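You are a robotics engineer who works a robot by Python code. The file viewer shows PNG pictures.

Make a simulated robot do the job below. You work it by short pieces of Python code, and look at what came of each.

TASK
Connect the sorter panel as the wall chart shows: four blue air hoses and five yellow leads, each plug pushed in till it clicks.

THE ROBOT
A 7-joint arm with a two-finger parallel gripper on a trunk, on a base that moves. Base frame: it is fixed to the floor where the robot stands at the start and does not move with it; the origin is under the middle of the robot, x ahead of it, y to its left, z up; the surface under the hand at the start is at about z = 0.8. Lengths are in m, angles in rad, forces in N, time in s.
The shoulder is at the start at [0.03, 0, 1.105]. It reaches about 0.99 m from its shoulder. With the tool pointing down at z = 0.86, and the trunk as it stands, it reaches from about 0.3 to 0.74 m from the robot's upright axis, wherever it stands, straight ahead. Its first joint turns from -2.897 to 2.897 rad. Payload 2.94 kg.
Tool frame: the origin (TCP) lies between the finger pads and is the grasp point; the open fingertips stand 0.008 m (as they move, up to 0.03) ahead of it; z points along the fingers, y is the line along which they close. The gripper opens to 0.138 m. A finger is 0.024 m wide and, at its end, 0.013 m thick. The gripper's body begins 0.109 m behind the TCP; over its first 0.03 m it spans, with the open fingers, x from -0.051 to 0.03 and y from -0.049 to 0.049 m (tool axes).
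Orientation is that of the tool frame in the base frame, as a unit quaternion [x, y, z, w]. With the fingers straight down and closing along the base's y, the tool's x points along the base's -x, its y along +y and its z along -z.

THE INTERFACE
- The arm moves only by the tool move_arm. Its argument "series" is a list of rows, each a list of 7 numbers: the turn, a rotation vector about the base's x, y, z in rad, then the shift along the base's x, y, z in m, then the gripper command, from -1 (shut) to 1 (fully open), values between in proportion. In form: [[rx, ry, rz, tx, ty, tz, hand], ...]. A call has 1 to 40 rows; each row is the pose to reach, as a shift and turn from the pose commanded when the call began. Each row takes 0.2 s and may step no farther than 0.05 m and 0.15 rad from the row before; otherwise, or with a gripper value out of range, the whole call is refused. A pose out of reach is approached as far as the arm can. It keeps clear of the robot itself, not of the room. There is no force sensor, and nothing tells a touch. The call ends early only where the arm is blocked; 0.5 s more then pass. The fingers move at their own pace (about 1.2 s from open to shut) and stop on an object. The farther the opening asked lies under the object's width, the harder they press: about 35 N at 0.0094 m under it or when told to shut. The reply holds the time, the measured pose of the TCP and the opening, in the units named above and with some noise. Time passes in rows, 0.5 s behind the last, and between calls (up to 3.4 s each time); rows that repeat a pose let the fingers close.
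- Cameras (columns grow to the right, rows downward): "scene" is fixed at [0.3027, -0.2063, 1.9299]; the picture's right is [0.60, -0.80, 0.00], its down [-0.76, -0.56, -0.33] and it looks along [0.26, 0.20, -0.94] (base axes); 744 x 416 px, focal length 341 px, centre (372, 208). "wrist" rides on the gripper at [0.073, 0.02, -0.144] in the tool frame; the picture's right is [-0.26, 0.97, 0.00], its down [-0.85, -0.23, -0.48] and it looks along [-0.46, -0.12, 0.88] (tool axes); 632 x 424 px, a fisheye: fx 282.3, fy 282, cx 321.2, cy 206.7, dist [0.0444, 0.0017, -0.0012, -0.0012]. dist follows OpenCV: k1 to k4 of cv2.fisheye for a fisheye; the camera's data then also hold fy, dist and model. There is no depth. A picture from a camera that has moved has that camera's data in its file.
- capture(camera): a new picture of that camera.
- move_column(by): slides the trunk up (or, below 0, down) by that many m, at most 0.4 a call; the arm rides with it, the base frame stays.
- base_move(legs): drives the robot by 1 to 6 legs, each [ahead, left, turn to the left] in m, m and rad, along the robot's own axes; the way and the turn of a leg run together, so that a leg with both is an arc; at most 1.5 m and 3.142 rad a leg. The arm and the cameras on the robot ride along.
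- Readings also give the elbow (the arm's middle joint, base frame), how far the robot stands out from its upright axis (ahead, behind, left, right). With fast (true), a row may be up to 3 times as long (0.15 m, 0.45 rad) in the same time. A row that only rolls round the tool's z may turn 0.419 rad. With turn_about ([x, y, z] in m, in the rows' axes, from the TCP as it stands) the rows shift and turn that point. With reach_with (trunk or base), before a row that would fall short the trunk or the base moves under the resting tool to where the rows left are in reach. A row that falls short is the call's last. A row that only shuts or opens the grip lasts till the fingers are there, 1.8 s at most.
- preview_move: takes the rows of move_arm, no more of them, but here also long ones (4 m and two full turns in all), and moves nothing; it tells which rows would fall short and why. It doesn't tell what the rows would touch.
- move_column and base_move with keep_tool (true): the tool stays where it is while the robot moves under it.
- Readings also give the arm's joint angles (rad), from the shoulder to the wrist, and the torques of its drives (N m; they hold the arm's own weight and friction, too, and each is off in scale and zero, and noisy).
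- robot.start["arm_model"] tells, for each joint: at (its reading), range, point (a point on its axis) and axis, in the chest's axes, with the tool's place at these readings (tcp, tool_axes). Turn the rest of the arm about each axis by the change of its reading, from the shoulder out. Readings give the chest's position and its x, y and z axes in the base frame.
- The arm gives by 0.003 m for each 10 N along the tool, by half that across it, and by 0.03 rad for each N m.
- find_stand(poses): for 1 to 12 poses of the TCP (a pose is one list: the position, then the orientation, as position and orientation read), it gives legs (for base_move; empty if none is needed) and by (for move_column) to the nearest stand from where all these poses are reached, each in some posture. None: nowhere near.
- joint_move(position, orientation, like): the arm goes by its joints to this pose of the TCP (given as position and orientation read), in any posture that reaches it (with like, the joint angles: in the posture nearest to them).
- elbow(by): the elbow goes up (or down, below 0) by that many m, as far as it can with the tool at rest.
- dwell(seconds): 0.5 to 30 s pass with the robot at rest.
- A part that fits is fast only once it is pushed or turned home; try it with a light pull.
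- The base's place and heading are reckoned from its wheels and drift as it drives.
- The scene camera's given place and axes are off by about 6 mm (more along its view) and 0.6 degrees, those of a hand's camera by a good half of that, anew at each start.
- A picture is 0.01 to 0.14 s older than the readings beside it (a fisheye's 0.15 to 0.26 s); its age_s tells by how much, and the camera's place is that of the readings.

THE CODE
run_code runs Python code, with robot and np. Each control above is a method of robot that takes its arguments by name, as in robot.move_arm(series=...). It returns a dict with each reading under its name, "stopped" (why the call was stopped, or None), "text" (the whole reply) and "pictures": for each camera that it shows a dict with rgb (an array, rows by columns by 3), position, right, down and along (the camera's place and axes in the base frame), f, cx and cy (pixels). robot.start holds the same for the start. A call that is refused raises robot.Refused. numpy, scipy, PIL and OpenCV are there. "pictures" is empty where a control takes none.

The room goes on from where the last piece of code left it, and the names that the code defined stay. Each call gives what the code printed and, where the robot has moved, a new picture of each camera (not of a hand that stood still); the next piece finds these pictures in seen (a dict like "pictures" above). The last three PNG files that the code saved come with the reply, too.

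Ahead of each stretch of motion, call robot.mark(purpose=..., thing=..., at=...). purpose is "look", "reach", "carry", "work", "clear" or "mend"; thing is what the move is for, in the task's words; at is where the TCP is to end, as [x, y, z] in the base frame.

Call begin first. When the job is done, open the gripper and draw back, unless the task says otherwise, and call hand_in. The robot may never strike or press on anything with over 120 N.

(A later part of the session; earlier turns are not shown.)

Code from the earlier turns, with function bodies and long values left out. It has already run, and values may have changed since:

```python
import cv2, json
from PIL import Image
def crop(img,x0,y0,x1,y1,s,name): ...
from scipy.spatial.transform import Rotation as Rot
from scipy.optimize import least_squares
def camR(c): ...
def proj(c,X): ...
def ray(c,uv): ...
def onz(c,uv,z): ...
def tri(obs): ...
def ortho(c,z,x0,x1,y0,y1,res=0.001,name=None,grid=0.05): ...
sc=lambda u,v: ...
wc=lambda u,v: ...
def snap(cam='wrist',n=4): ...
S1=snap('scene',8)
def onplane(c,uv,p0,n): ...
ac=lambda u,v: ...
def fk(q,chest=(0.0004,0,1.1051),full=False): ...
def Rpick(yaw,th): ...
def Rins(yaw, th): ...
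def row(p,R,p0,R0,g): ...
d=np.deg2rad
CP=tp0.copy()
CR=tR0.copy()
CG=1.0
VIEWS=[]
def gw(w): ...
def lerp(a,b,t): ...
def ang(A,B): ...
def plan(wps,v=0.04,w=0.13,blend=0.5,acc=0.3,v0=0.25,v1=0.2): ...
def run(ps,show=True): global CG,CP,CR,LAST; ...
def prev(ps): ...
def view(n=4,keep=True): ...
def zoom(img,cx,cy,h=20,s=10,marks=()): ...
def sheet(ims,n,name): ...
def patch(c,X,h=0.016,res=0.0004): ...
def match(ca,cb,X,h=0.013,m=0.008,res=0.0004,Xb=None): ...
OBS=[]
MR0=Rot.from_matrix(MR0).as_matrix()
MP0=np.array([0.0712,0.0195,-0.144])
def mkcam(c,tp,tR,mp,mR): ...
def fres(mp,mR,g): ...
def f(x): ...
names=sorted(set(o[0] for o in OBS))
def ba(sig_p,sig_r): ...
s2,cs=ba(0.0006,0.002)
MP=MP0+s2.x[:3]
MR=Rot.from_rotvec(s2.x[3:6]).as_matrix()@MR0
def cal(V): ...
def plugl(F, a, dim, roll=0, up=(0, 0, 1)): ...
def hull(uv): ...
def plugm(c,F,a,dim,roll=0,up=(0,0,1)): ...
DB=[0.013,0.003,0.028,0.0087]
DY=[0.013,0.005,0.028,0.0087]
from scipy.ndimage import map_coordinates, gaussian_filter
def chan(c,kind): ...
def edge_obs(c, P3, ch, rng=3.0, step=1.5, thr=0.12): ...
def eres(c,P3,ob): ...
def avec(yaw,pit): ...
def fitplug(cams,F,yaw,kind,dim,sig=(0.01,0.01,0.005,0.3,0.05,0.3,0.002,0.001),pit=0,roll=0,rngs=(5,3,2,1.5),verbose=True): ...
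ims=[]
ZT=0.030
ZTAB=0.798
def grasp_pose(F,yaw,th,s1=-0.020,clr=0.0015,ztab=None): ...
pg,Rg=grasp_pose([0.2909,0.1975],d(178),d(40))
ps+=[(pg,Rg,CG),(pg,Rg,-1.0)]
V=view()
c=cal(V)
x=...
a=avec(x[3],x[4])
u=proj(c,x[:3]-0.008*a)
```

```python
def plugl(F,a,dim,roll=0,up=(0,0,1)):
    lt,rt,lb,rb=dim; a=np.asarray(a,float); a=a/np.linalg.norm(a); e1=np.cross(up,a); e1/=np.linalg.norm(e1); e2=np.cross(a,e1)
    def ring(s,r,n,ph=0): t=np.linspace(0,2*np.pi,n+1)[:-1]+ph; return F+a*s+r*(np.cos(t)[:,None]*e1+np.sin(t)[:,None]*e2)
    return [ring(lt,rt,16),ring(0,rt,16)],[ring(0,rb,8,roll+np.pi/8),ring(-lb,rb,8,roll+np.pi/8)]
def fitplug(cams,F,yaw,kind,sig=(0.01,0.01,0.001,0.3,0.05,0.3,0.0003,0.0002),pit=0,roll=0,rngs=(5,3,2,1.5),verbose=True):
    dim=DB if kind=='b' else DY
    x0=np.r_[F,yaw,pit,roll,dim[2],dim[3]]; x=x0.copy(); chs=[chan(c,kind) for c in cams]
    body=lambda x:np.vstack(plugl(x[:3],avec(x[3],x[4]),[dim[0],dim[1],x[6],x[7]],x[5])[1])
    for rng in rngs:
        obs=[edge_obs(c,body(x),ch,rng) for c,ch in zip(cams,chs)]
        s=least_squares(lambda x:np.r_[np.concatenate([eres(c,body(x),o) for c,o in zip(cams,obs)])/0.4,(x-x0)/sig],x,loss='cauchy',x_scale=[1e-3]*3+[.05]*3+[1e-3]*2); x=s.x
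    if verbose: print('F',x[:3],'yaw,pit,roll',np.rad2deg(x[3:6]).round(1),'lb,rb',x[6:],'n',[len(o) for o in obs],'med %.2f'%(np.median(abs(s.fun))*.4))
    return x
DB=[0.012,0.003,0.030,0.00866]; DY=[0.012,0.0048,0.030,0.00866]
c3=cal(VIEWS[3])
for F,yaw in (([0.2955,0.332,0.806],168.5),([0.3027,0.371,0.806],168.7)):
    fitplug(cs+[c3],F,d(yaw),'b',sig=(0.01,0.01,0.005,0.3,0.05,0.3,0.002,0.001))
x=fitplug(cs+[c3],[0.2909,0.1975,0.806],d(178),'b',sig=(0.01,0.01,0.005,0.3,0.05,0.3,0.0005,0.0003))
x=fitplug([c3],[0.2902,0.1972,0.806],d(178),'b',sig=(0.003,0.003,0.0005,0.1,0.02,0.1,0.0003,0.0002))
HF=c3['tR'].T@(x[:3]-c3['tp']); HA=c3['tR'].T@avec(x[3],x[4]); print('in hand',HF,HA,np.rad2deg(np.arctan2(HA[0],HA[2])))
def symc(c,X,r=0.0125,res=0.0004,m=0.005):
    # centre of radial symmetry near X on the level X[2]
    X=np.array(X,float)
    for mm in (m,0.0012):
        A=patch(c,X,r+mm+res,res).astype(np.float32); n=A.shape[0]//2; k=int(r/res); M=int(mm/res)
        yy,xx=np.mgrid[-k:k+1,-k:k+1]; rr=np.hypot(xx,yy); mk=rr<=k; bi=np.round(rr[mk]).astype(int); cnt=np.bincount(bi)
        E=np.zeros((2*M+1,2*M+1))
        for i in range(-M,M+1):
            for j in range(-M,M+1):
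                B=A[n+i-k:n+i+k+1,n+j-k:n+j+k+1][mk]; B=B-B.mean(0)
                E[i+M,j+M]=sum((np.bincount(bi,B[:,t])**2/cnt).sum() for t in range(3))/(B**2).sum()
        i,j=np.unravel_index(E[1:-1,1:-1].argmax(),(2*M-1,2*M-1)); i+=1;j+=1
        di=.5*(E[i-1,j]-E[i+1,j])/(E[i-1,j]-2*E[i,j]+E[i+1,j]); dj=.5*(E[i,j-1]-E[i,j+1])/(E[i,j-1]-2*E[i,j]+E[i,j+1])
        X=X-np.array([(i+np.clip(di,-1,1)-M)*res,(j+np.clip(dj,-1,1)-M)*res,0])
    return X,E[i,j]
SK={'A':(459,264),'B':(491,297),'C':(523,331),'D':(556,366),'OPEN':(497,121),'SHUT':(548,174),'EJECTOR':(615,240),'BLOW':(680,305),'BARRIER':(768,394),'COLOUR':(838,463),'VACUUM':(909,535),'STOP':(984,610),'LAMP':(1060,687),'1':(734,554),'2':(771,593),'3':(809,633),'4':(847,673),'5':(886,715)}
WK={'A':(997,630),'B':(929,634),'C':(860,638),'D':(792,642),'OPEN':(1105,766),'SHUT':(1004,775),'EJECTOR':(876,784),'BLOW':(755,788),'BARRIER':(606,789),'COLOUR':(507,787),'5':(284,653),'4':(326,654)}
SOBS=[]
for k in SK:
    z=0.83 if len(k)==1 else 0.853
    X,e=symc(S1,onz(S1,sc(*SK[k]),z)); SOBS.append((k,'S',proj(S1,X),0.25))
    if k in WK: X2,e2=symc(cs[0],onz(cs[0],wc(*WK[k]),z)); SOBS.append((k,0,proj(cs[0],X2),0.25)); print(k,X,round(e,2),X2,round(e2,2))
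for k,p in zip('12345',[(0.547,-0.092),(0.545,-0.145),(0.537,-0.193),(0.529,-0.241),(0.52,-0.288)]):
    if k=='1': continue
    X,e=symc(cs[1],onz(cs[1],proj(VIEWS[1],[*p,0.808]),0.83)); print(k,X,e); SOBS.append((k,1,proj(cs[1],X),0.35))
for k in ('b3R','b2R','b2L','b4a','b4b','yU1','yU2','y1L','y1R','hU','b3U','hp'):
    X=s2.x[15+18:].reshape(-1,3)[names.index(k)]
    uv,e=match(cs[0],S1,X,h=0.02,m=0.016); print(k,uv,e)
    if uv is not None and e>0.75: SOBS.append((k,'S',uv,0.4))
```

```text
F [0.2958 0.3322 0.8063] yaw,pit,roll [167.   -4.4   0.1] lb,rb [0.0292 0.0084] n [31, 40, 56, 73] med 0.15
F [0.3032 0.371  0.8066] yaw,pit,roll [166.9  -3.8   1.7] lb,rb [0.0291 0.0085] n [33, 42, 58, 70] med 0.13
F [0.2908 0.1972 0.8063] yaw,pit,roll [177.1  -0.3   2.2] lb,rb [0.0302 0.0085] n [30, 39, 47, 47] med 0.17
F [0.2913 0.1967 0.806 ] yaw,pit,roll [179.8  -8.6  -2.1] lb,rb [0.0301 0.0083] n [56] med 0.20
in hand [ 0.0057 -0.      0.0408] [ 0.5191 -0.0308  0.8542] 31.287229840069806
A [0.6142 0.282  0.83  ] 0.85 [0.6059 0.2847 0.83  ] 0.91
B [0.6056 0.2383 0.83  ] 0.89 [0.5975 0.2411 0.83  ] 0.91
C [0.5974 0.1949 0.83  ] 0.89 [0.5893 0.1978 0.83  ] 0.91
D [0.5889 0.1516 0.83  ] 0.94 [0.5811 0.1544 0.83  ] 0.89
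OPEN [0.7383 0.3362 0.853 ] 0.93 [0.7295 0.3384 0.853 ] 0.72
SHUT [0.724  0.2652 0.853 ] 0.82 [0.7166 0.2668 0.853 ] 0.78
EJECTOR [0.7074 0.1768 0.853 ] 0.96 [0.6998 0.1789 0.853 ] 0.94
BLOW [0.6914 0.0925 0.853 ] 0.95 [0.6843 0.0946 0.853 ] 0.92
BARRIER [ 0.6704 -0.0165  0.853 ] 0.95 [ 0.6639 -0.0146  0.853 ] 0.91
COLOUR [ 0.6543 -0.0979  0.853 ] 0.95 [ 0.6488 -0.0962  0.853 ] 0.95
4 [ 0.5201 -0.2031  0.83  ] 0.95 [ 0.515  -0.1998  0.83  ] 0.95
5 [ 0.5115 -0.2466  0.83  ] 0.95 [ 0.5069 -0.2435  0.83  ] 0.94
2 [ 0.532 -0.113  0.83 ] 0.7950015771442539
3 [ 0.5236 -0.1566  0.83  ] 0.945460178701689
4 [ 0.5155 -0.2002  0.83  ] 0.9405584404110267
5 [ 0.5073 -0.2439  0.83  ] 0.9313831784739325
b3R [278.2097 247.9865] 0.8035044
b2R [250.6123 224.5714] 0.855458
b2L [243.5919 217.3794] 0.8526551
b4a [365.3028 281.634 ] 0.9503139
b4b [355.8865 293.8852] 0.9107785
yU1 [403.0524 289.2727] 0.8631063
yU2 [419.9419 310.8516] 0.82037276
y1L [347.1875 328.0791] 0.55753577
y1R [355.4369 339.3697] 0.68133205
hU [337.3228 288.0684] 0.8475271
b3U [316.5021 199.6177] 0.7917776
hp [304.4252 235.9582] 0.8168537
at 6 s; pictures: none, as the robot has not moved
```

```python
ALL=OBS+SOBS
NEAR=['A','B','C','D','1','2','3','4','5']; FAR=['OPEN','SHUT','EJECTOR','BLOW','BARRIER','COLOUR','VACUUM','STOP','LAMP']
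from scipy.sparse import lil_matrix
def bundle(verbose=True,sp=0.0005,sr=0.0015):
    global MP,MR,SC,LM,CAMS
    nm=sorted(set(o[0] for o in ALL)); vs=sorted(set(o[1] for o in ALL if o[1]!='S')); nv=len(vs)
    X0=[]
    for n in nm:
        ob=[(S1 if v=='S' else cal(VIEWS[v]),u) for k,v,u,_ in ALL if k==n]
        X0.append(onz(*ob[-1],0.83 if n in NEAR else 0.853) if n in NEAR+FAR else tri(ob)[0])
    base=[cal(VIEWS[v]) for v in vs]
    def cams(x):
        mp=MP0+x[:3]; mR=Rot.from_rotvec(x[3:6]).as_matrix()@MR0; o={}
        for i,v in enumerate(vs):
            e=x[21+6*i:27+6*i]; o[v]=mkcam(base[i],base[i]['tp']+e[:3],Rot.from_rotvec(e[3:]).as_matrix()@base[i]['tR'],mp,mR)
        s=dict(S1); s['position']=S1['position']+x[15:18]; s['right'],s['down'],s['along']=Rot.from_rotvec(x[18:21]).as_matrix()@camR(S1); o['S']=s
        return o,mp,mR
    grp={v:[o for o in ALL if o[1]==v] for v in vs+['S']}
    gi={v:np.array([nm.index(o[0]) for o in g]) for v,g in grp.items()}; gu={v:np.array([o[2] for o in g]) for v,g in grp.items()}; gs={v:np.array([o[3] for o in g])[:,None] for v,g in grp.items()}
    def f(x):
        o,mp,mR=cams(x); X=x[21+6*nv:].reshape(-1,3); r=[((proj(o[v],X[gi[v]])-gu[v])/gs[v]).ravel() for v in grp]
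        pr=[]
        for G in (NEAR[:4],NEAR[4:],FAR[:4],FAR[4:]):
            z=np.array([X[nm.index(k),2] for k in G]); pr+=list((z-z.mean())/0.0002)
        for G in (NEAR[:4],NEAR[4:]):
            Y=np.array([X[nm.index(k),:2] for k in G]); pr+=list(np.diff(Y,2,axis=0).ravel()/0.0002)
        return np.r_[np.concatenate(r),fres(mp,mR,x[6:15]),x[:3]/.004,x[3:6]/.007,x[15:18]/.007,x[18:21]/.01,x[21:21+6*nv]/np.tile([sp]*3+[sr]*3,nv),pr]
    s=least_squares(f,np.r_[s2.x[:15],np.zeros(6+6*nv),np.ravel(X0)],loss='soft_l1',x_scale=1e-3,max_nfev=30)
    CAMS,MP,MR=cams(s.x); SC=CAMS['S']; X=s.x[21+6*nv:].reshape(-1,3); LM=dict(zip(nm,X))
    sd=np.sqrt(np.diag(np.linalg.inv(s.jac.T@s.jac)))
    if verbose:
        print('cost',round(s.cost,1),'n',len(s.fun),'mount',s.x[:6],'sd',sd[:6],'scene',s.x[15:21])
        print(dict(zip(vs,np.round(s.x[21:21+6*nv].reshape(-1,6)*1e3,1).tolist())))
        for k in NEAR+FAR: print(k,LM[k],(sd[21+6*nv:].reshape(-1,3)[nm.index(k)]*1e3).round(1))
    return s
sb=bundle()
def scam(c):
    o=dict(SC); o['rgb']=c['rgb']; return o
```

```text
cost 11.4 n 274 mount [-0.0013  0.0023  0.0019  0.0029 -0.0054  0.0041] sd [0.0008 0.0003 0.001  0.0041 0.0021 0.001 ] scene [ 0.0047  0.0005 -0.0036  0.0043  0.009   0.0027]
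{0: [0.0, 0.2, 0.0, 0.3, -0.6, 0.9], 1: [-0.6, -0.0, -0.2, 0.5, 0.8, -1.7], 2: [0.4, -0.1, 0.2, -0.7, -0.2, 0.0]}
A [0.6056 0.2849 0.8324] [2.  0.8 2.5]
B [0.5974 0.2416 0.8324] [1.9 0.8 2.5]
C [0.5892 0.1983 0.8324] [1.8 0.9 2.5]
D [0.581  0.155  0.8324] [1.8 1.  2.5]
1 [ 0.5392 -0.0675  0.8326] [1.6 1.8 2.1]
2 [ 0.531  -0.1108  0.8326] [1.6 1.9 2.1]
3 [ 0.5229 -0.1542  0.8326] [1.5 2.1 2.1]
4 [ 0.5147 -0.1975  0.8326] [1.5 2.3 2.1]
5 [ 0.5065 -0.2409  0.8326] [1.5 2.5 2.1]
OPEN [0.7276 0.3383 0.857 ] [2.5 1.  2.7]
SHUT [0.7143 0.2673 0.857 ] [2.4 1.  2.7]
EJECTOR [0.6978 0.1798 0.857 ] [2.3 1.1 2.7]
BLOW [0.6823 0.096  0.857 ] [2.2 1.3 2.7]
BARRIER [ 0.6618 -0.0122  0.8572] [2.1 1.7 2.5]
COLOUR [ 0.6465 -0.0929  0.8572] [2.  2.  2.5]
VACUUM [ 0.6316 -0.1737  0.8572] [2.  2.4 2.5]
STOP [ 0.6161 -0.2546  0.8572] [2.  2.7 2.5]
LAMP [ 0.6008 -0.3354  0.8572] [2.  3.1 2.5]
at 6 s; pictures: none, as the robot has not moved
```

```python
c3=cal(VIEWS[3])
x=fitplug([c3],[0.2908,0.1972,0.8063],d(177.5),'b',sig=(0.003,0.003,0.0003,0.05,0.001,0.1,0.0003,0.0002))
HF=c3['tR'].T@(x[:3]-c3['tp']); HA=c3['tR'].T@avec(x[3],x[4]); TH=np.arctan2(HA[0],HA[2]); print('in hand',HF,HA,np.rad2deg(TH))
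def ins_pose(S,yaw,h):
    # h: height of the body's front face over the socket's top
    R=Rins(yaw,TH); return np.asarray(S)+[0,0,h]-R@HF,R
pi_,Ri=ins_pose(LM['EJECTOR'],d(0),0.035); print(pi_)
Rm=lerp((CP,CR,0),(pi_,Ri,0),0.68)[1]
ps=plan([(CP+[0.005,0,0.07],lerp((CP,CR,0),(pi_,Ri,0),0.08)[1],-1),([0.53,0.187,0.965],Rm,-1)],v=0.035)
print(len(ps),prev(ps))
robot.mark(purpose='carry',thing='blue air hose plug to EJECTOR',at=pi_.tolist())
r=run(ps); V=view()
def scn(name='s.png',n=3,box=(200,100,520,400),s=4):
    global SN
    SN=scam(snap('scene',n)); crop(SN['rgb'],*box,s,name)
scn()
```

```text
F [0.2908 0.1971 0.8063] yaw,pit,roll [177.8  -0.   -4.8] lb,rb [0.0297 0.0085] n [55] med 0.21
in hand [0.0062 0.0003 0.041 ] [0.6415 0.003  0.7671] 39.907380799836275
[0.6763 0.1795 0.9274]
12 every row is in reach
rows 12 t 8.8 stopped None pos [0.5308, 0.1862, 0.9654] err mm [ 0.8 -0.8  0.4] rot mrad [-1.5  0.1  3. ] w 0.0158
   q [-0.14, 0.461, 0.323, 1.773, -0.316, 0.771, 0.635] tau [0.51, -15.63, 0.06, -5.98, -0.16, -0.23, 0.22]
at 9 s; pictures: scene, wrist, s.png
```

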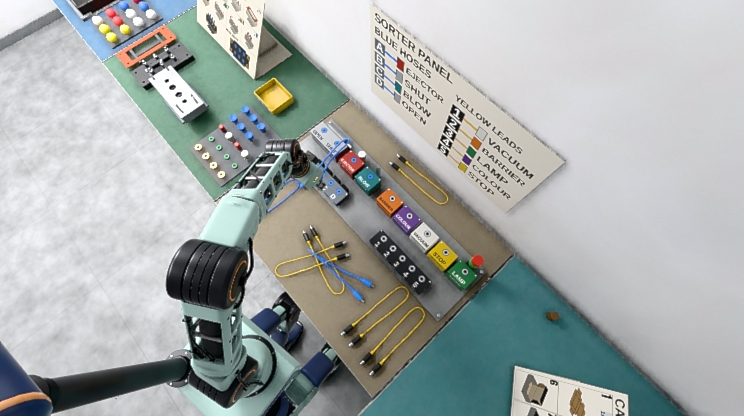

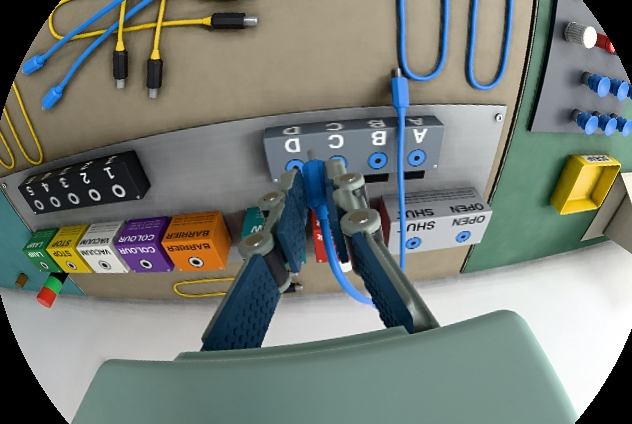

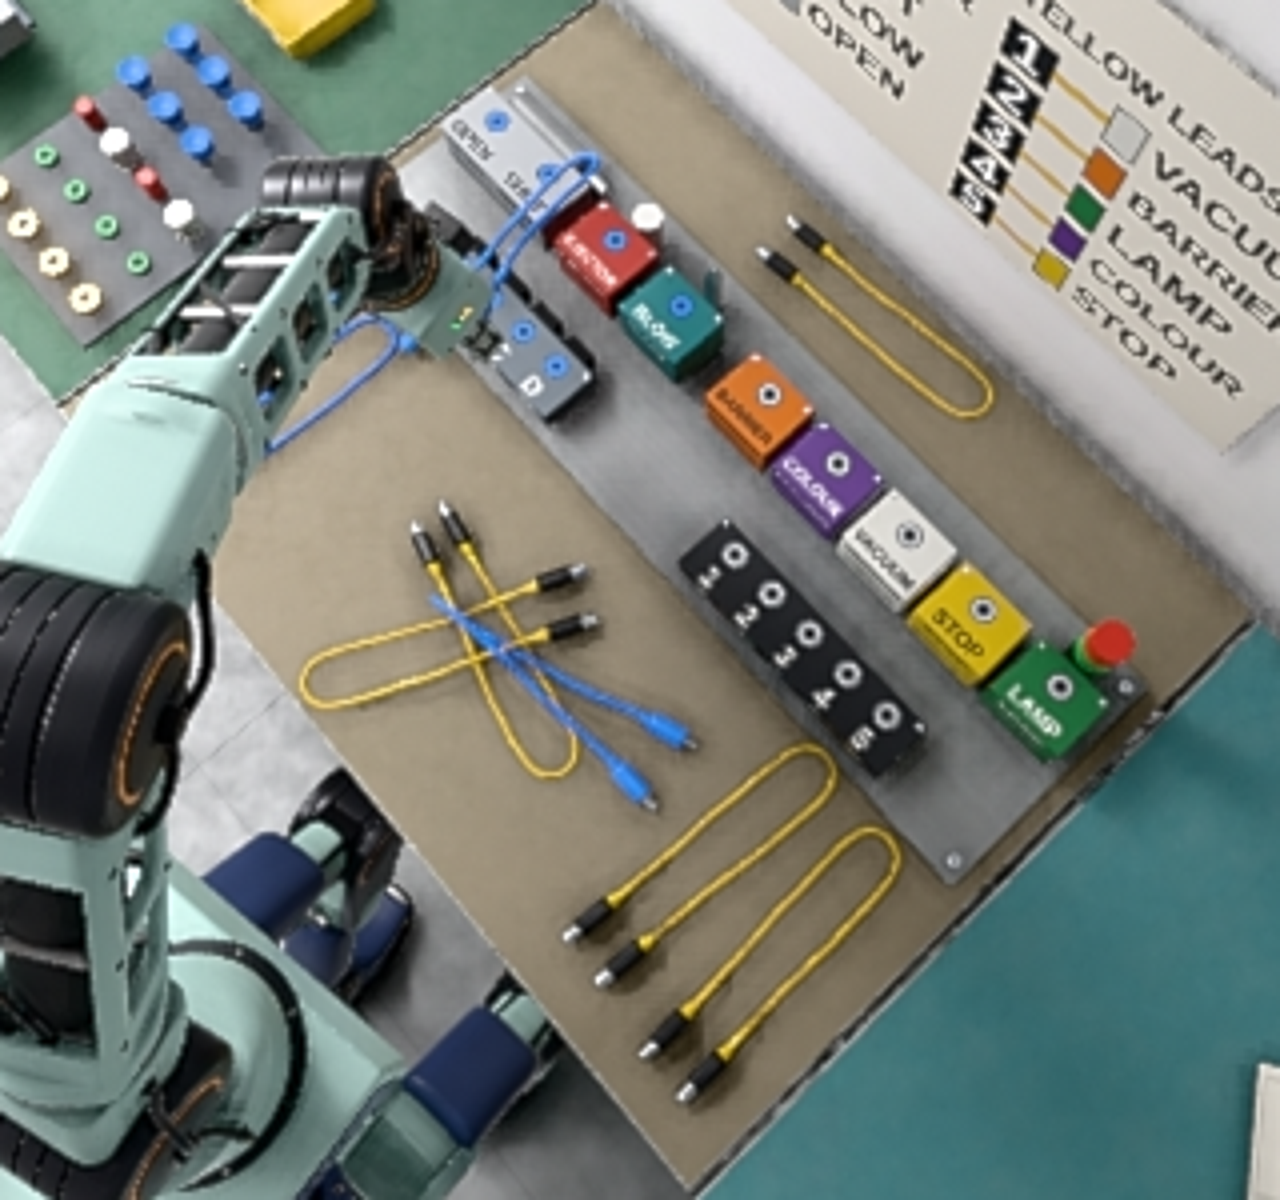

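```python
c4=cal(V)
sheet([zoom(c4['rgb'],400,100,45,8),zoom(SN['rgb'],305,180,30,12),zoom(c4['rgb'],315,180,45,8),zoom(SN['rgb'],335,158,30,12)],2,'a.png')
print(tri([(c4,np.array([400,92.])),(SN,sc(403,341))]))
for k in NEAR+FAR:
    X,e=symc(c4,LM[k]); print(k,((X-LM[k])*1e3).round(1),round(e,2),proj(c4,X).round(1))
```

```text
(array([0.5163, 0.2666, 0.8596]), [array([-2.7, -2. ]), array([-0.1, -0.8])])
A [1.  0.4 0. ] 0.94 [416.3 157.6]
B [1.  0.2 0. ] 0.94 [377.4 160.3]
C [0.7 0.4 0. ] 0.21 [337.  163.4]
D [ 0.4 -0.2  0. ] 0.33 [295.1 167.1]
1 [ 0.5 -1.4  0. ] 0.97 [118.2 190.6]
2 [ 0.6 -1.6  0. ] 0.98 [ 94.1 194.5]
3 [ 0.5 -2.   0. ] 0.95 [ 73.  198.1]
4 [ 0.5 -2.4  0. ] 0.95 [ 54.6 201.4]
5 [ 0.4 -2.7  0. ] 0.94 [ 38.5 204.4]
OPEN [1.6 0.3 0. ] 0.87 [462.7 236.2]
SHUT [1.5 0.4 0. ] 0.79 [412.8 242.8]
EJECTOR [-3.9 -2.9  0. ] 0.17 [340.6 248.2]
BLOW [4.8 5.6 0. ] 0.24 [281.4 257.3]
BARRIER [ 1.2 -1.2  0. ] 0.93 [195.6 261.7]
COLOUR [ 1.3 -1.8  0. ] 0.94 [145.5 263.7]
VACUUM [ 1.  -2.5  0. ] 0.92 [104.2 264.8]
STOP [ 1.2 -3.2  0. ] 0.87 [ 70.8 265.1]
LAMP [ 1.1 -3.6  0. ] 0.87 [ 43.9 265. ]
at 9 s; pictures: a.png
```

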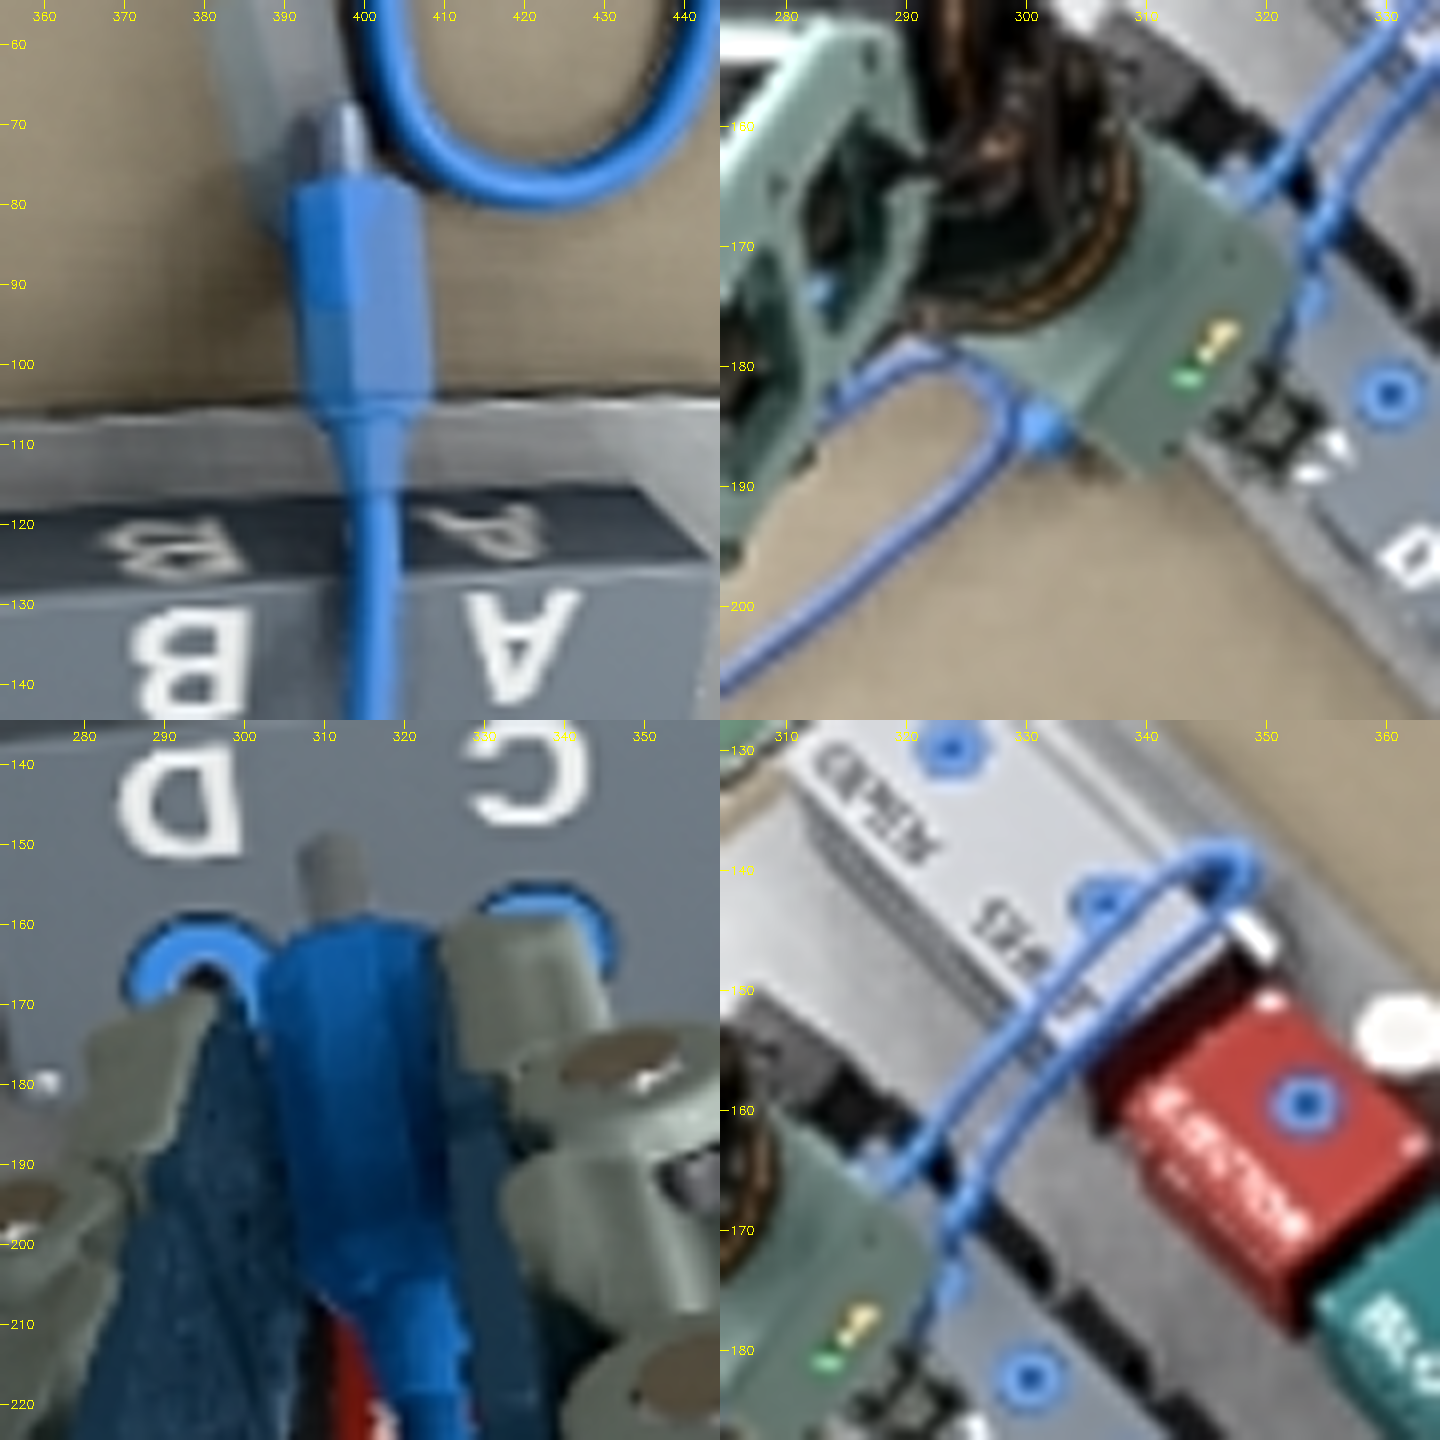

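```python
import time,os; print(os.cpu_count())
def addsock(vi,keys=None,thr=0.85,sig=0.3,verbose=True):
    c=cal(VIEWS[vi]); out=[]
    for k in (keys or NEAR+FAR):
        u=proj(c,LM[k])
        if not(12<u[0]<620 and 8<u[1]<416) or (LM[k]-c['position'])@c['along']<0: continue
        X,e=symc(c,LM[k])
        if e>thr: ALL.append((k,vi,proj(c,X),sig)); out.append((k,((X-LM[k])[:2]*1e3).round(1).tolist(),round(float(e),2)))
    if verbose: print(out)
addsock(4,thr=0.78)
sb=bundle()
ev=LM['A']-LM['5']; ev[2]=0; 
e1=(LM['A']-LM['D'])+(LM['1']-LM['5'])+(LM['OPEN']-LM['LAMP']); e1[2]=0; EV=e1/np.linalg.norm(e1); EU=np.array([EV[1],-EV[0],0]); PYAW=np.arctan2(EU[1],EU[0]); print(np.rad2deg(PYAW))
PO=np.array([*LM['D'][:2],0]); PR=np.column_stack([EU,EV,[0,0,1]])
toP=lambda X:(np.asarray(X)-PO)@PR; frP=lambda U:np.asarray(U)@PR.T+PO
print({k:toP(LM[k]).round(4).tolist() for k in NEAR+FAR})
def orthoP(c,z,u0,u1,v0,v1,res=0.0007,grid=0.05):
    us=np.arange(u1,u0,-res); vs=np.arange(v1,v0,-res)
    X=frP(np.stack(list(np.meshgrid(us,vs,indexing='ij'))+[np.full((len(us),len(vs)),z)],-1))
    uv=proj(c,X).astype(np.float32); im=cv2.remap(c['rgb'],uv[...,0],uv[...,1],cv2.INTER_CUBIC)
    for gx in np.arange(np.ceil(u0/grid)*grid,u1,grid):
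        r=int(round((u1-gx)/res)); cv2.putText(im,'%.2f'%gx,(2,r+4),0,0.4,(255,0,0),1)
        for gy in np.arange(np.ceil(v0/grid)*grid,v1,grid): cv2.circle(im,(int(round((v1-gy)/res)),r),1,(255,0,0),-1)
    for gy in np.arange(np.ceil(v0/grid)*grid,v1,grid): cv2.putText(im,'%.2f'%gy,(int(round((v1-gy)/res))-16,12),0,0.4,(255,0,0),1)
    return im
sheet([orthoP(SC,z,-0.08,0.3,-0.6,0.33) for z in (0.803,LM['A'][2],LM['OPEN'][2])],1,'a.png')
```

```text
2
[('A', [1.0, 0.4], 0.94), ('B', [1.0, 0.2], 0.94), ('1', [0.5, -1.4], 0.97), ('2', [0.6, -1.6], 0.98), ('3', [0.5, -2.0], 0.95), ('4', [0.5, -2.4], 0.95), ('5', [0.4, -2.7], 0.94), ('OPEN', [1.6, 0.3], 0.87), ('SHUT', [1.5, 0.4], 0.79), ('BARRIER', [1.2, -1.2], 0.93), ('COLOUR', [1.3, -1.8], 0.94), ('VACUUM', [1.0, -2.5], 0.92), ('STOP', [1.2, -3.2], 0.87), ('LAMP', [1.1, -3.6], 0.87)]
cost 12.2 n 308 mount [-0.0007  0.0023  0.0019  0.0059 -0.0063  0.0037] sd [0.0006 0.0002 0.0009 0.0031 0.0016 0.0008] scene [ 0.0031  0.0007 -0.0045  0.0023  0.0081  0.0029]
{0: [-0.0, 0.1, 0.1, 0.1, -0.5, 0.8], 1: [-0.6, -0.0, -0.1, 0.3, 0.6, -1.8], 2: [0.6, -0.1, 0.3, -0.9, -0.3, -0.0], 4: [-0.0, -0.0, -0.2, 0.4, 0.0, 0.2]}
A [0.6057 0.2848 0.8342] [1.2 0.6 1.7]
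B [0.5975 0.2416 0.8342] [1.1 0.5 1.7]
C [0.5893 0.1984 0.8342] [1.1 0.6 1.7]
D [0.5811 0.1552 0.8342] [1.2 0.7 1.7]
1 [ 0.5394 -0.067   0.8342] [1.  1.2 1.5]
2 [ 0.5312 -0.1102  0.8342] [1.  1.3 1.5]
3 [ 0.523  -0.1535  0.8342] [1.  1.4 1.5]
4 [ 0.5149 -0.1967  0.8342] [1.  1.5 1.5]
5 [ 0.5067 -0.24    0.8342] [1.  1.7 1.5]
OPEN [0.7276 0.338  0.859 ] [1.6 0.8 1.7]
SHUT [0.7142 0.2673 0.8591] [1.5 0.7 1.7]
EJECTOR [0.6977 0.1799 0.859 ] [1.5 0.8 1.7]
BLOW [0.6822 0.0963 0.859 ] [1.4 0.9 1.7]
BARRIER [ 0.6617 -0.0118  0.8592] [1.3 1.  1.6]
COLOUR [ 0.6464 -0.0924  0.8592] [1.2 1.3 1.6]
VACUUM [ 0.6313 -0.1731  0.8592] [1.2 1.6 1.6]
STOP [ 0.616  -0.2537  0.8592] [1.3 1.8 1.6]
LAMP [ 0.6007 -0.3343  0.8592] [1.3 2.1 1.6]
-10.696130972512103
{'A': [0.0002, 0.132, 0.8342], 'B': [0.0001, 0.088, 0.8342], 'C': [0.0001, 0.044, 0.8342], 'D': [0.0, 0.0, 0.8342], '1': [0.0003, -0.226, 0.8342], '2': [0.0003, -0.27, 0.8342], '3': [0.0003, -0.3141, 0.8342], '4': [0.0003, -0.3581, 0.8342], '5': [0.0003, -0.4021, 0.8342], 'OPEN': [0.11, 0.2069, 0.859], 'SHUT': [0.11, 0.1349, 0.8591], 'EJECTOR': [0.11, 0.0459, 0.859], 'BLOW': [0.1103, -0.0391, 0.859], 'BARRIER': [0.1102, -0.1491, 0.8592], 'COLOUR': [0.1102, -0.2311, 0.8592], 'VACUUM': [0.1103, -0.3133, 0.8592], 'STOP': [0.1102, -0.3953, 0.8592], 'LAMP': [0.1102, -0.4773, 0.8592]}
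at 9 s; pictures: a.png
```

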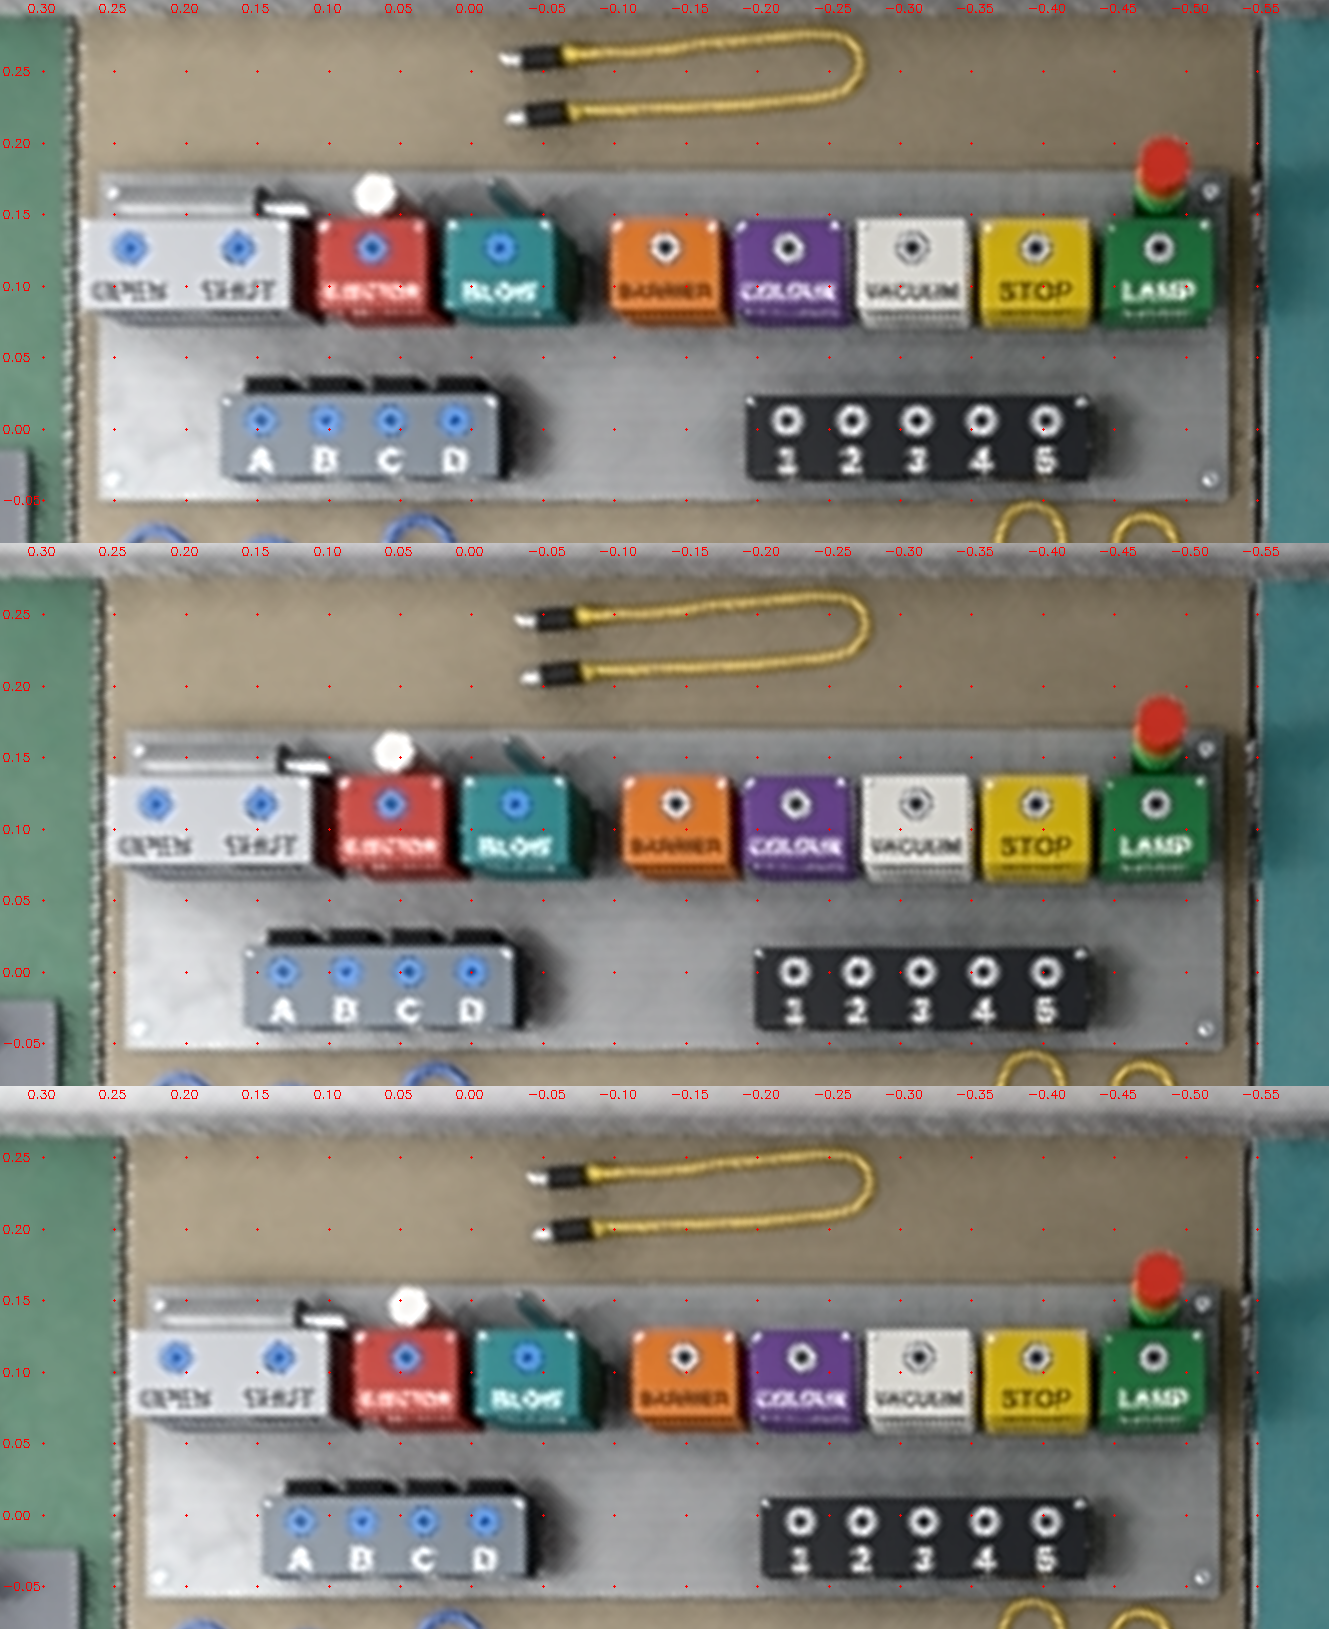

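```python
SOCK={'A':.132,'B':.088,'C':.044,'D':0,'1':-.226,'2':-.270,'3':-.314,'4':-.358,'5':-.402,'OPEN':.207,'SHUT':.135,'EJECTOR':.046,'BLOW':-.039,'BARRIER':-.149,'COLOUR':-.231,'VACUUM':-.313,'STOP':-.395,'LAMP':-.477}
BOX=[(-1,1,-2,2,0.5,0.798),(-0.05,0.18,-0.53,0.26,0.7,0.802),(-0.04,0.017,-0.027,0.159,0.7,0.832),(-0.04,0.017,-0.429,-0.199,0.7,0.832),(0.072,0.13,0.10,0.242,0.7,0.857),(0.29,0.5,-2,2,0.5,2)]
BOX+=[(0.072,0.13,SOCK[k]-.037,SOCK[k]+.037,0.7,0.857) for k in FAR[2:]]
BOX=np.array(BOX)
def sdf(X,boxes):
    U=toP(X); lo=boxes[:,0::2]; hi=boxes[:,1::2]; rel=U[:,None]-(lo+hi)/2; q=abs(rel)-(hi-lo)/2
    qp=np.maximum(q,0); do=np.linalg.norm(qp,axis=2); dd=do+np.minimum(q.max(2),0)
    k=dd.argmin(1); i=np.arange(len(X)); q=q[i,k]; qp=qp[i,k]; do=do[i,k]
    n=np.where(do[:,None]>0,qp/np.maximum(do,1e-9)[:,None],np.eye(3)[q.argmax(1)])*np.sign(rel[i,k])
    return dd[i,k],n@PR.T
def skew(v):
    o=np.zeros(v.shape[:-1]+(3,3)); o[...,0,1]=-v[...,2];o[...,0,2]=v[...,1];o[...,1,0]=v[...,2];o[...,1,2]=-v[...,0];o[...,2,0]=-v[...,1];o[...,2,1]=v[...,0]; return o
class Rod:
    # frame of the held plug: x toward the cable, y toward the other leg (times side), origin at the body's front face
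    def __init__(s,side,EI=1e-3,mp=0.008,rho=0.03,mu=0.6,N=20,leg=0.179,rad=0.0205,tw=1.0):
        L=2*leg+np.pi*rad; t=np.linspace(0,L,N+1); ph=np.clip((t-leg)/rad,0,np.pi)
        x=0.03+np.minimum(t,leg)+rad*np.sin(ph)-np.maximum(t-leg-np.pi*rad,0); y=side*rad*(1-np.cos(ph))
        Pn=np.c_[x,y,0*x]; Pn=np.vstack([Pn,Pn[-1]-[0.03,0,0]]); e=np.diff(Pn,axis=0); s.l=np.linalg.norm(e,axis=1); a=np.unwrap(np.arctan2(e[:,1],e[:,0]))
        s.Q=Rot.from_rotvec(np.diff(np.r_[0,a])[:,None]*[0,0,1]).as_matrix(); s.n=N+1; s.rel=s.Q.copy(); s.k=EI/(L/N); s.mu=mu; s.tw=tw
        li=np.r_[np.repeat(np.arange(N),2),[N]*4]; off=np.r_[(s.l[:N,None]*[.25,.75]).ravel(),0.004,0.015,0.026,0.039]
        s.li=li; s.off=off; s.r=np.r_[[0.0027]*(2*N),0.008,0.008,0.008,0.003]; s.m=np.r_[[rho*L/N/2]*(2*N),mp/3,mp/3,mp/3,0]
        s.mask=(np.arange(s.n)[None,:]<=li[:,None]); s.X=None; s.boxes=BOX
    def fk(s):
        R=np.empty((s.n,3,3)); c=s.R0
        for i in range(s.n): c=c@s.rel[i]; R[i]=c
        s.R=R; s.P=s.p0+0.03*s.R0[:,0]+np.vstack([np.zeros(3),np.cumsum(R[:,:,0]*s.l[:,None],0)])
        return s.P[s.li]+R[s.li,:,0]*s.off[:,None]
    def step(s,p0,R0,it=5,drag=0.02):
        s.p0=p0; s.R0=R0; X=s.fk()
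        Xp=X.copy() if s.X is None else s.X; kc=60.
        if not hasattr(s,'fn'): s.fn=np.zeros(len(X))
        for _ in range(it):
            th=Rot.from_matrix(s.Q.transpose(0,2,1)@s.rel).as_rotvec()*[s.tw,1,1]; tau=-s.k*np.einsum('ijk,ik->ij',s.R,th)
            dd,n=sdf(X,s.boxes); pen=s.r-dd; act=pen>0; fn=kc*np.maximum(pen,0); dx=X-Xp; dt=dx-n*(dx*n).sum(1)[:,None]
            kt=s.mu*s.fn/np.sqrt((dt**2).sum(1)+4e-9)
            F=n*fn[:,None]-kt[:,None]*dt-drag*dx; F[:,2]-=9.81*s.m
            nn=n[:,:,None]*n[:,None,:]; Kp=kc*act[:,None,None]*nn+kt[:,None,None]*(np.eye(3)-nn)+drag*np.eye(3)
            J=(-skew(X[:,None]-s.P[None,:-1])*s.mask[:,:,None,None]).transpose(0,2,1,3).reshape(len(X),3,-1)
            Jf=J.reshape(-1,3*s.n); H=Jf.T@(Kp@J).reshape(-1,3*s.n)+1.3*s.k*np.eye(3*s.n)
            dl=np.linalg.solve(H,tau.ravel()+Jf.T@F.ravel()); mv=np.abs(Jf@dl).max(); dl*=min(1,0.006/max(mv,1e-9))
            s.rel=s.rel@Rot.from_rotvec(np.einsum('ikj,ik->ij',s.R,dl.reshape(-1,3))).as_matrix(); X=s.fk()
        dd,n=sdf(X,s.boxes); s.fn=0.5*s.fn+0.5*np.minimum(kc*np.maximum(s.r-dd,0),0.3); s.X=X
    def drive(s,poses,HF,HA,ds=0.004,settle=25):
        M=np.column_stack([-HA,np.cross(np.cross(HA,[0,1,0]),HA),np.zeros(3)]); M[:,1]/=np.linalg.norm(M[:,1]); M[:,2]=np.cross(M[:,0],M[:,1]); s.hist=[]
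        for a,b in zip(poses[:-1],poses[1:]):
            n=int(max(np.linalg.norm(b[0]-a[0]),0.2*ang(a[1],b[1]))/ds)+1
            for t in np.arange(1,n+1)/n:
                p,R,_=lerp(a,b,t); s.step(p+R@HF,R@M)
            s.hist.append(s.P.copy())
        p,R,_=poses[-1]
        for _ in range(settle): s.step(p+R@HF,R@M,it=3)
        return s
    def free(s): return s.P[-1],s.R[-1][:,0]
    def line(s): return np.vstack([s.p0,s.P,s.P[-1]+0.012*s.R[-1][:,0]])
path1=[(pg,Rg,0)]+ps
def draw(c,lines,cols=((255,0,0),(0,255,0),(255,255,0),(255,0,255),(0,255,255),(255,128,0),(255,255,255),(0,0,0)),s=2,box=None):
    im=c['rgb'] if box is None else c['rgb'][box[1]:box[3],box[0]:box[2]]; o=np.zeros(2) if box is None else np.array(box[:2])
    im=cv2.resize(im,None,fx=s,fy=s,interpolation=cv2.INTER_CUBIC)
    for i,L in enumerate(lines): cv2.polylines(im,[np.round(((proj(c,L)-o+.5)*s-.5)*16).astype(np.int32)],False,cols[i%len(cols)],1,cv2.LINE_AA,4)
    return im
Ls=[]; t0=time.time()
for EI in (0.3e-3,0.6e-3,1e-3,2e-3):
    rd=Rod(1,EI=EI).drive(path1,HF,HA); Ls.append(rd.line()); print(EI,rd.free(),rd.P[:,2].max(),time.time()-t0)
c4=cal(VIEWS[4]); SN4=scam(SN)
Image.fromarray(draw(c4,Ls)).save('a.png'); Image.fromarray(draw(SN4,Ls,s=8,box=(260,120,380,230))).save('b.png')
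```

```text
0.0003 (array([0.3156, 0.2352, 0.8049]), array([-0.9934, -0.1062, -0.0426])) 0.9567811789922529 0.8121054172515869
0.0006 (array([0.3137, 0.2353, 0.8041]), array([-0.9632, -0.1691, -0.2088])) 0.9584531280882255 1.420875072479248
0.001 (array([0.3115, 0.2369, 0.8044]), array([-0.9726, -0.0199, -0.2318])) 0.9589860277782704 1.9711990356445312
0.002 (array([0.5952, 0.2228, 0.843 ]), array([-0.4132, -0.1337, -0.9008])) 1.0466941107766499 2.543487548828125
at 9 s; pictures: a.png, b.png
```

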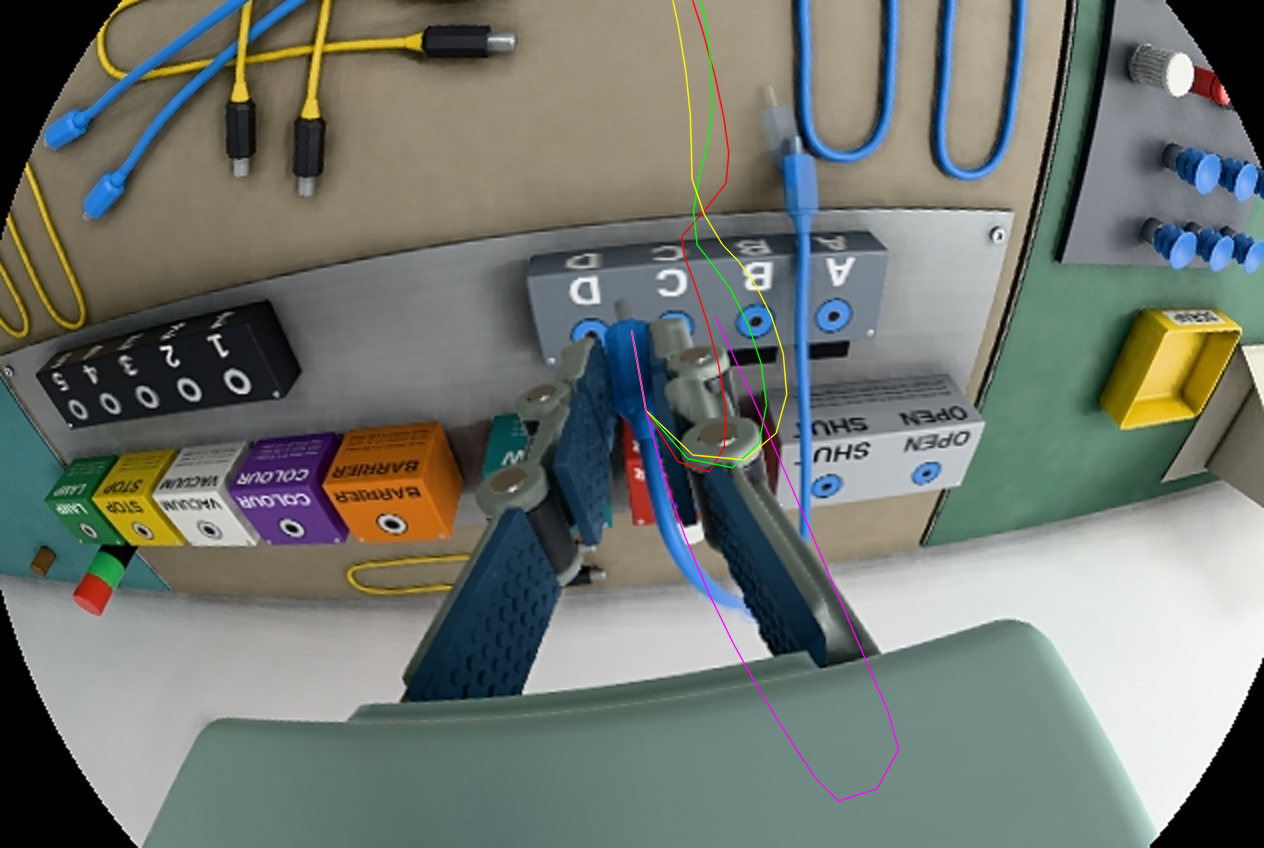

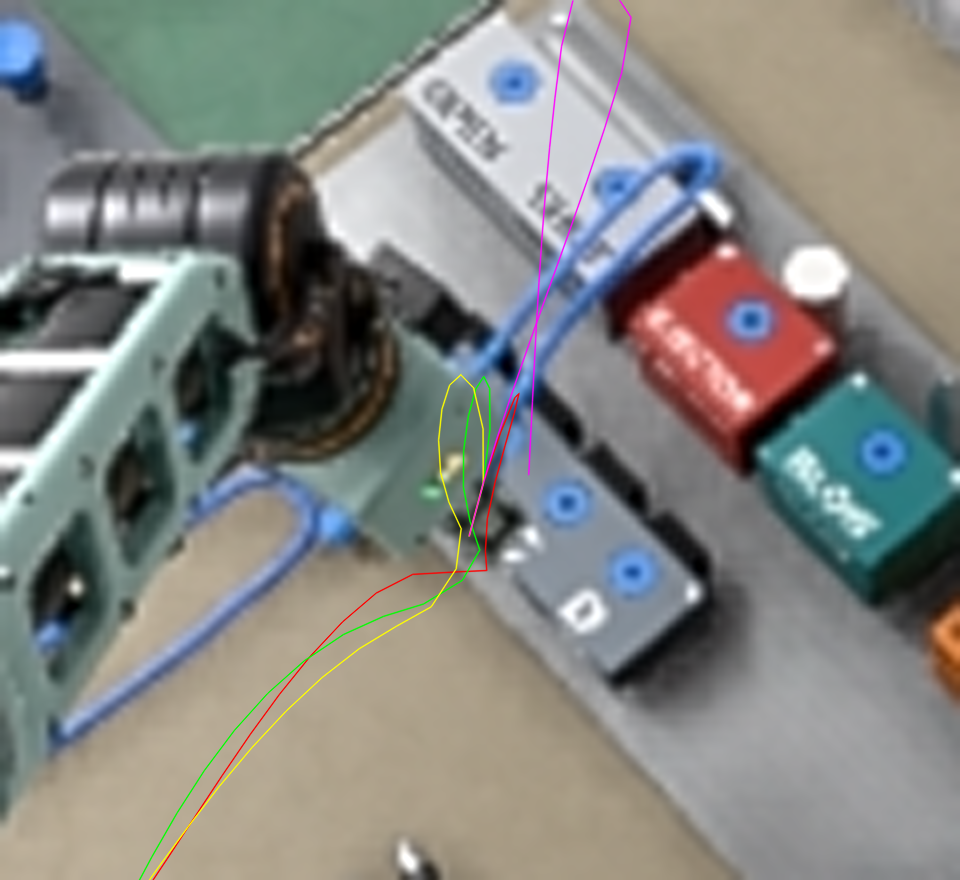

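```python
ims=[]
for i in range(4):
    p=robot.capture(camera='wrist')['pictures']['wrist']; ims.append(zoom(p['rgb'],395,110,70,3)); print(p['age_s'],p['position'])
for i in range(4):
    p=robot.capture(camera='scene')['pictures']['scene']; ims.append(zoom(p['rgb'],320,160,42,5))
sheet(ims,4,'a.png')
```

```text
0.21 [0.4324 0.2062 1.0922]
0.21 [0.4324 0.2062 1.0922]
0.21 [0.4324 0.2062 1.0922]
0.21 [0.4324 0.2062 1.0922]
at 9 s; pictures: a.png
```

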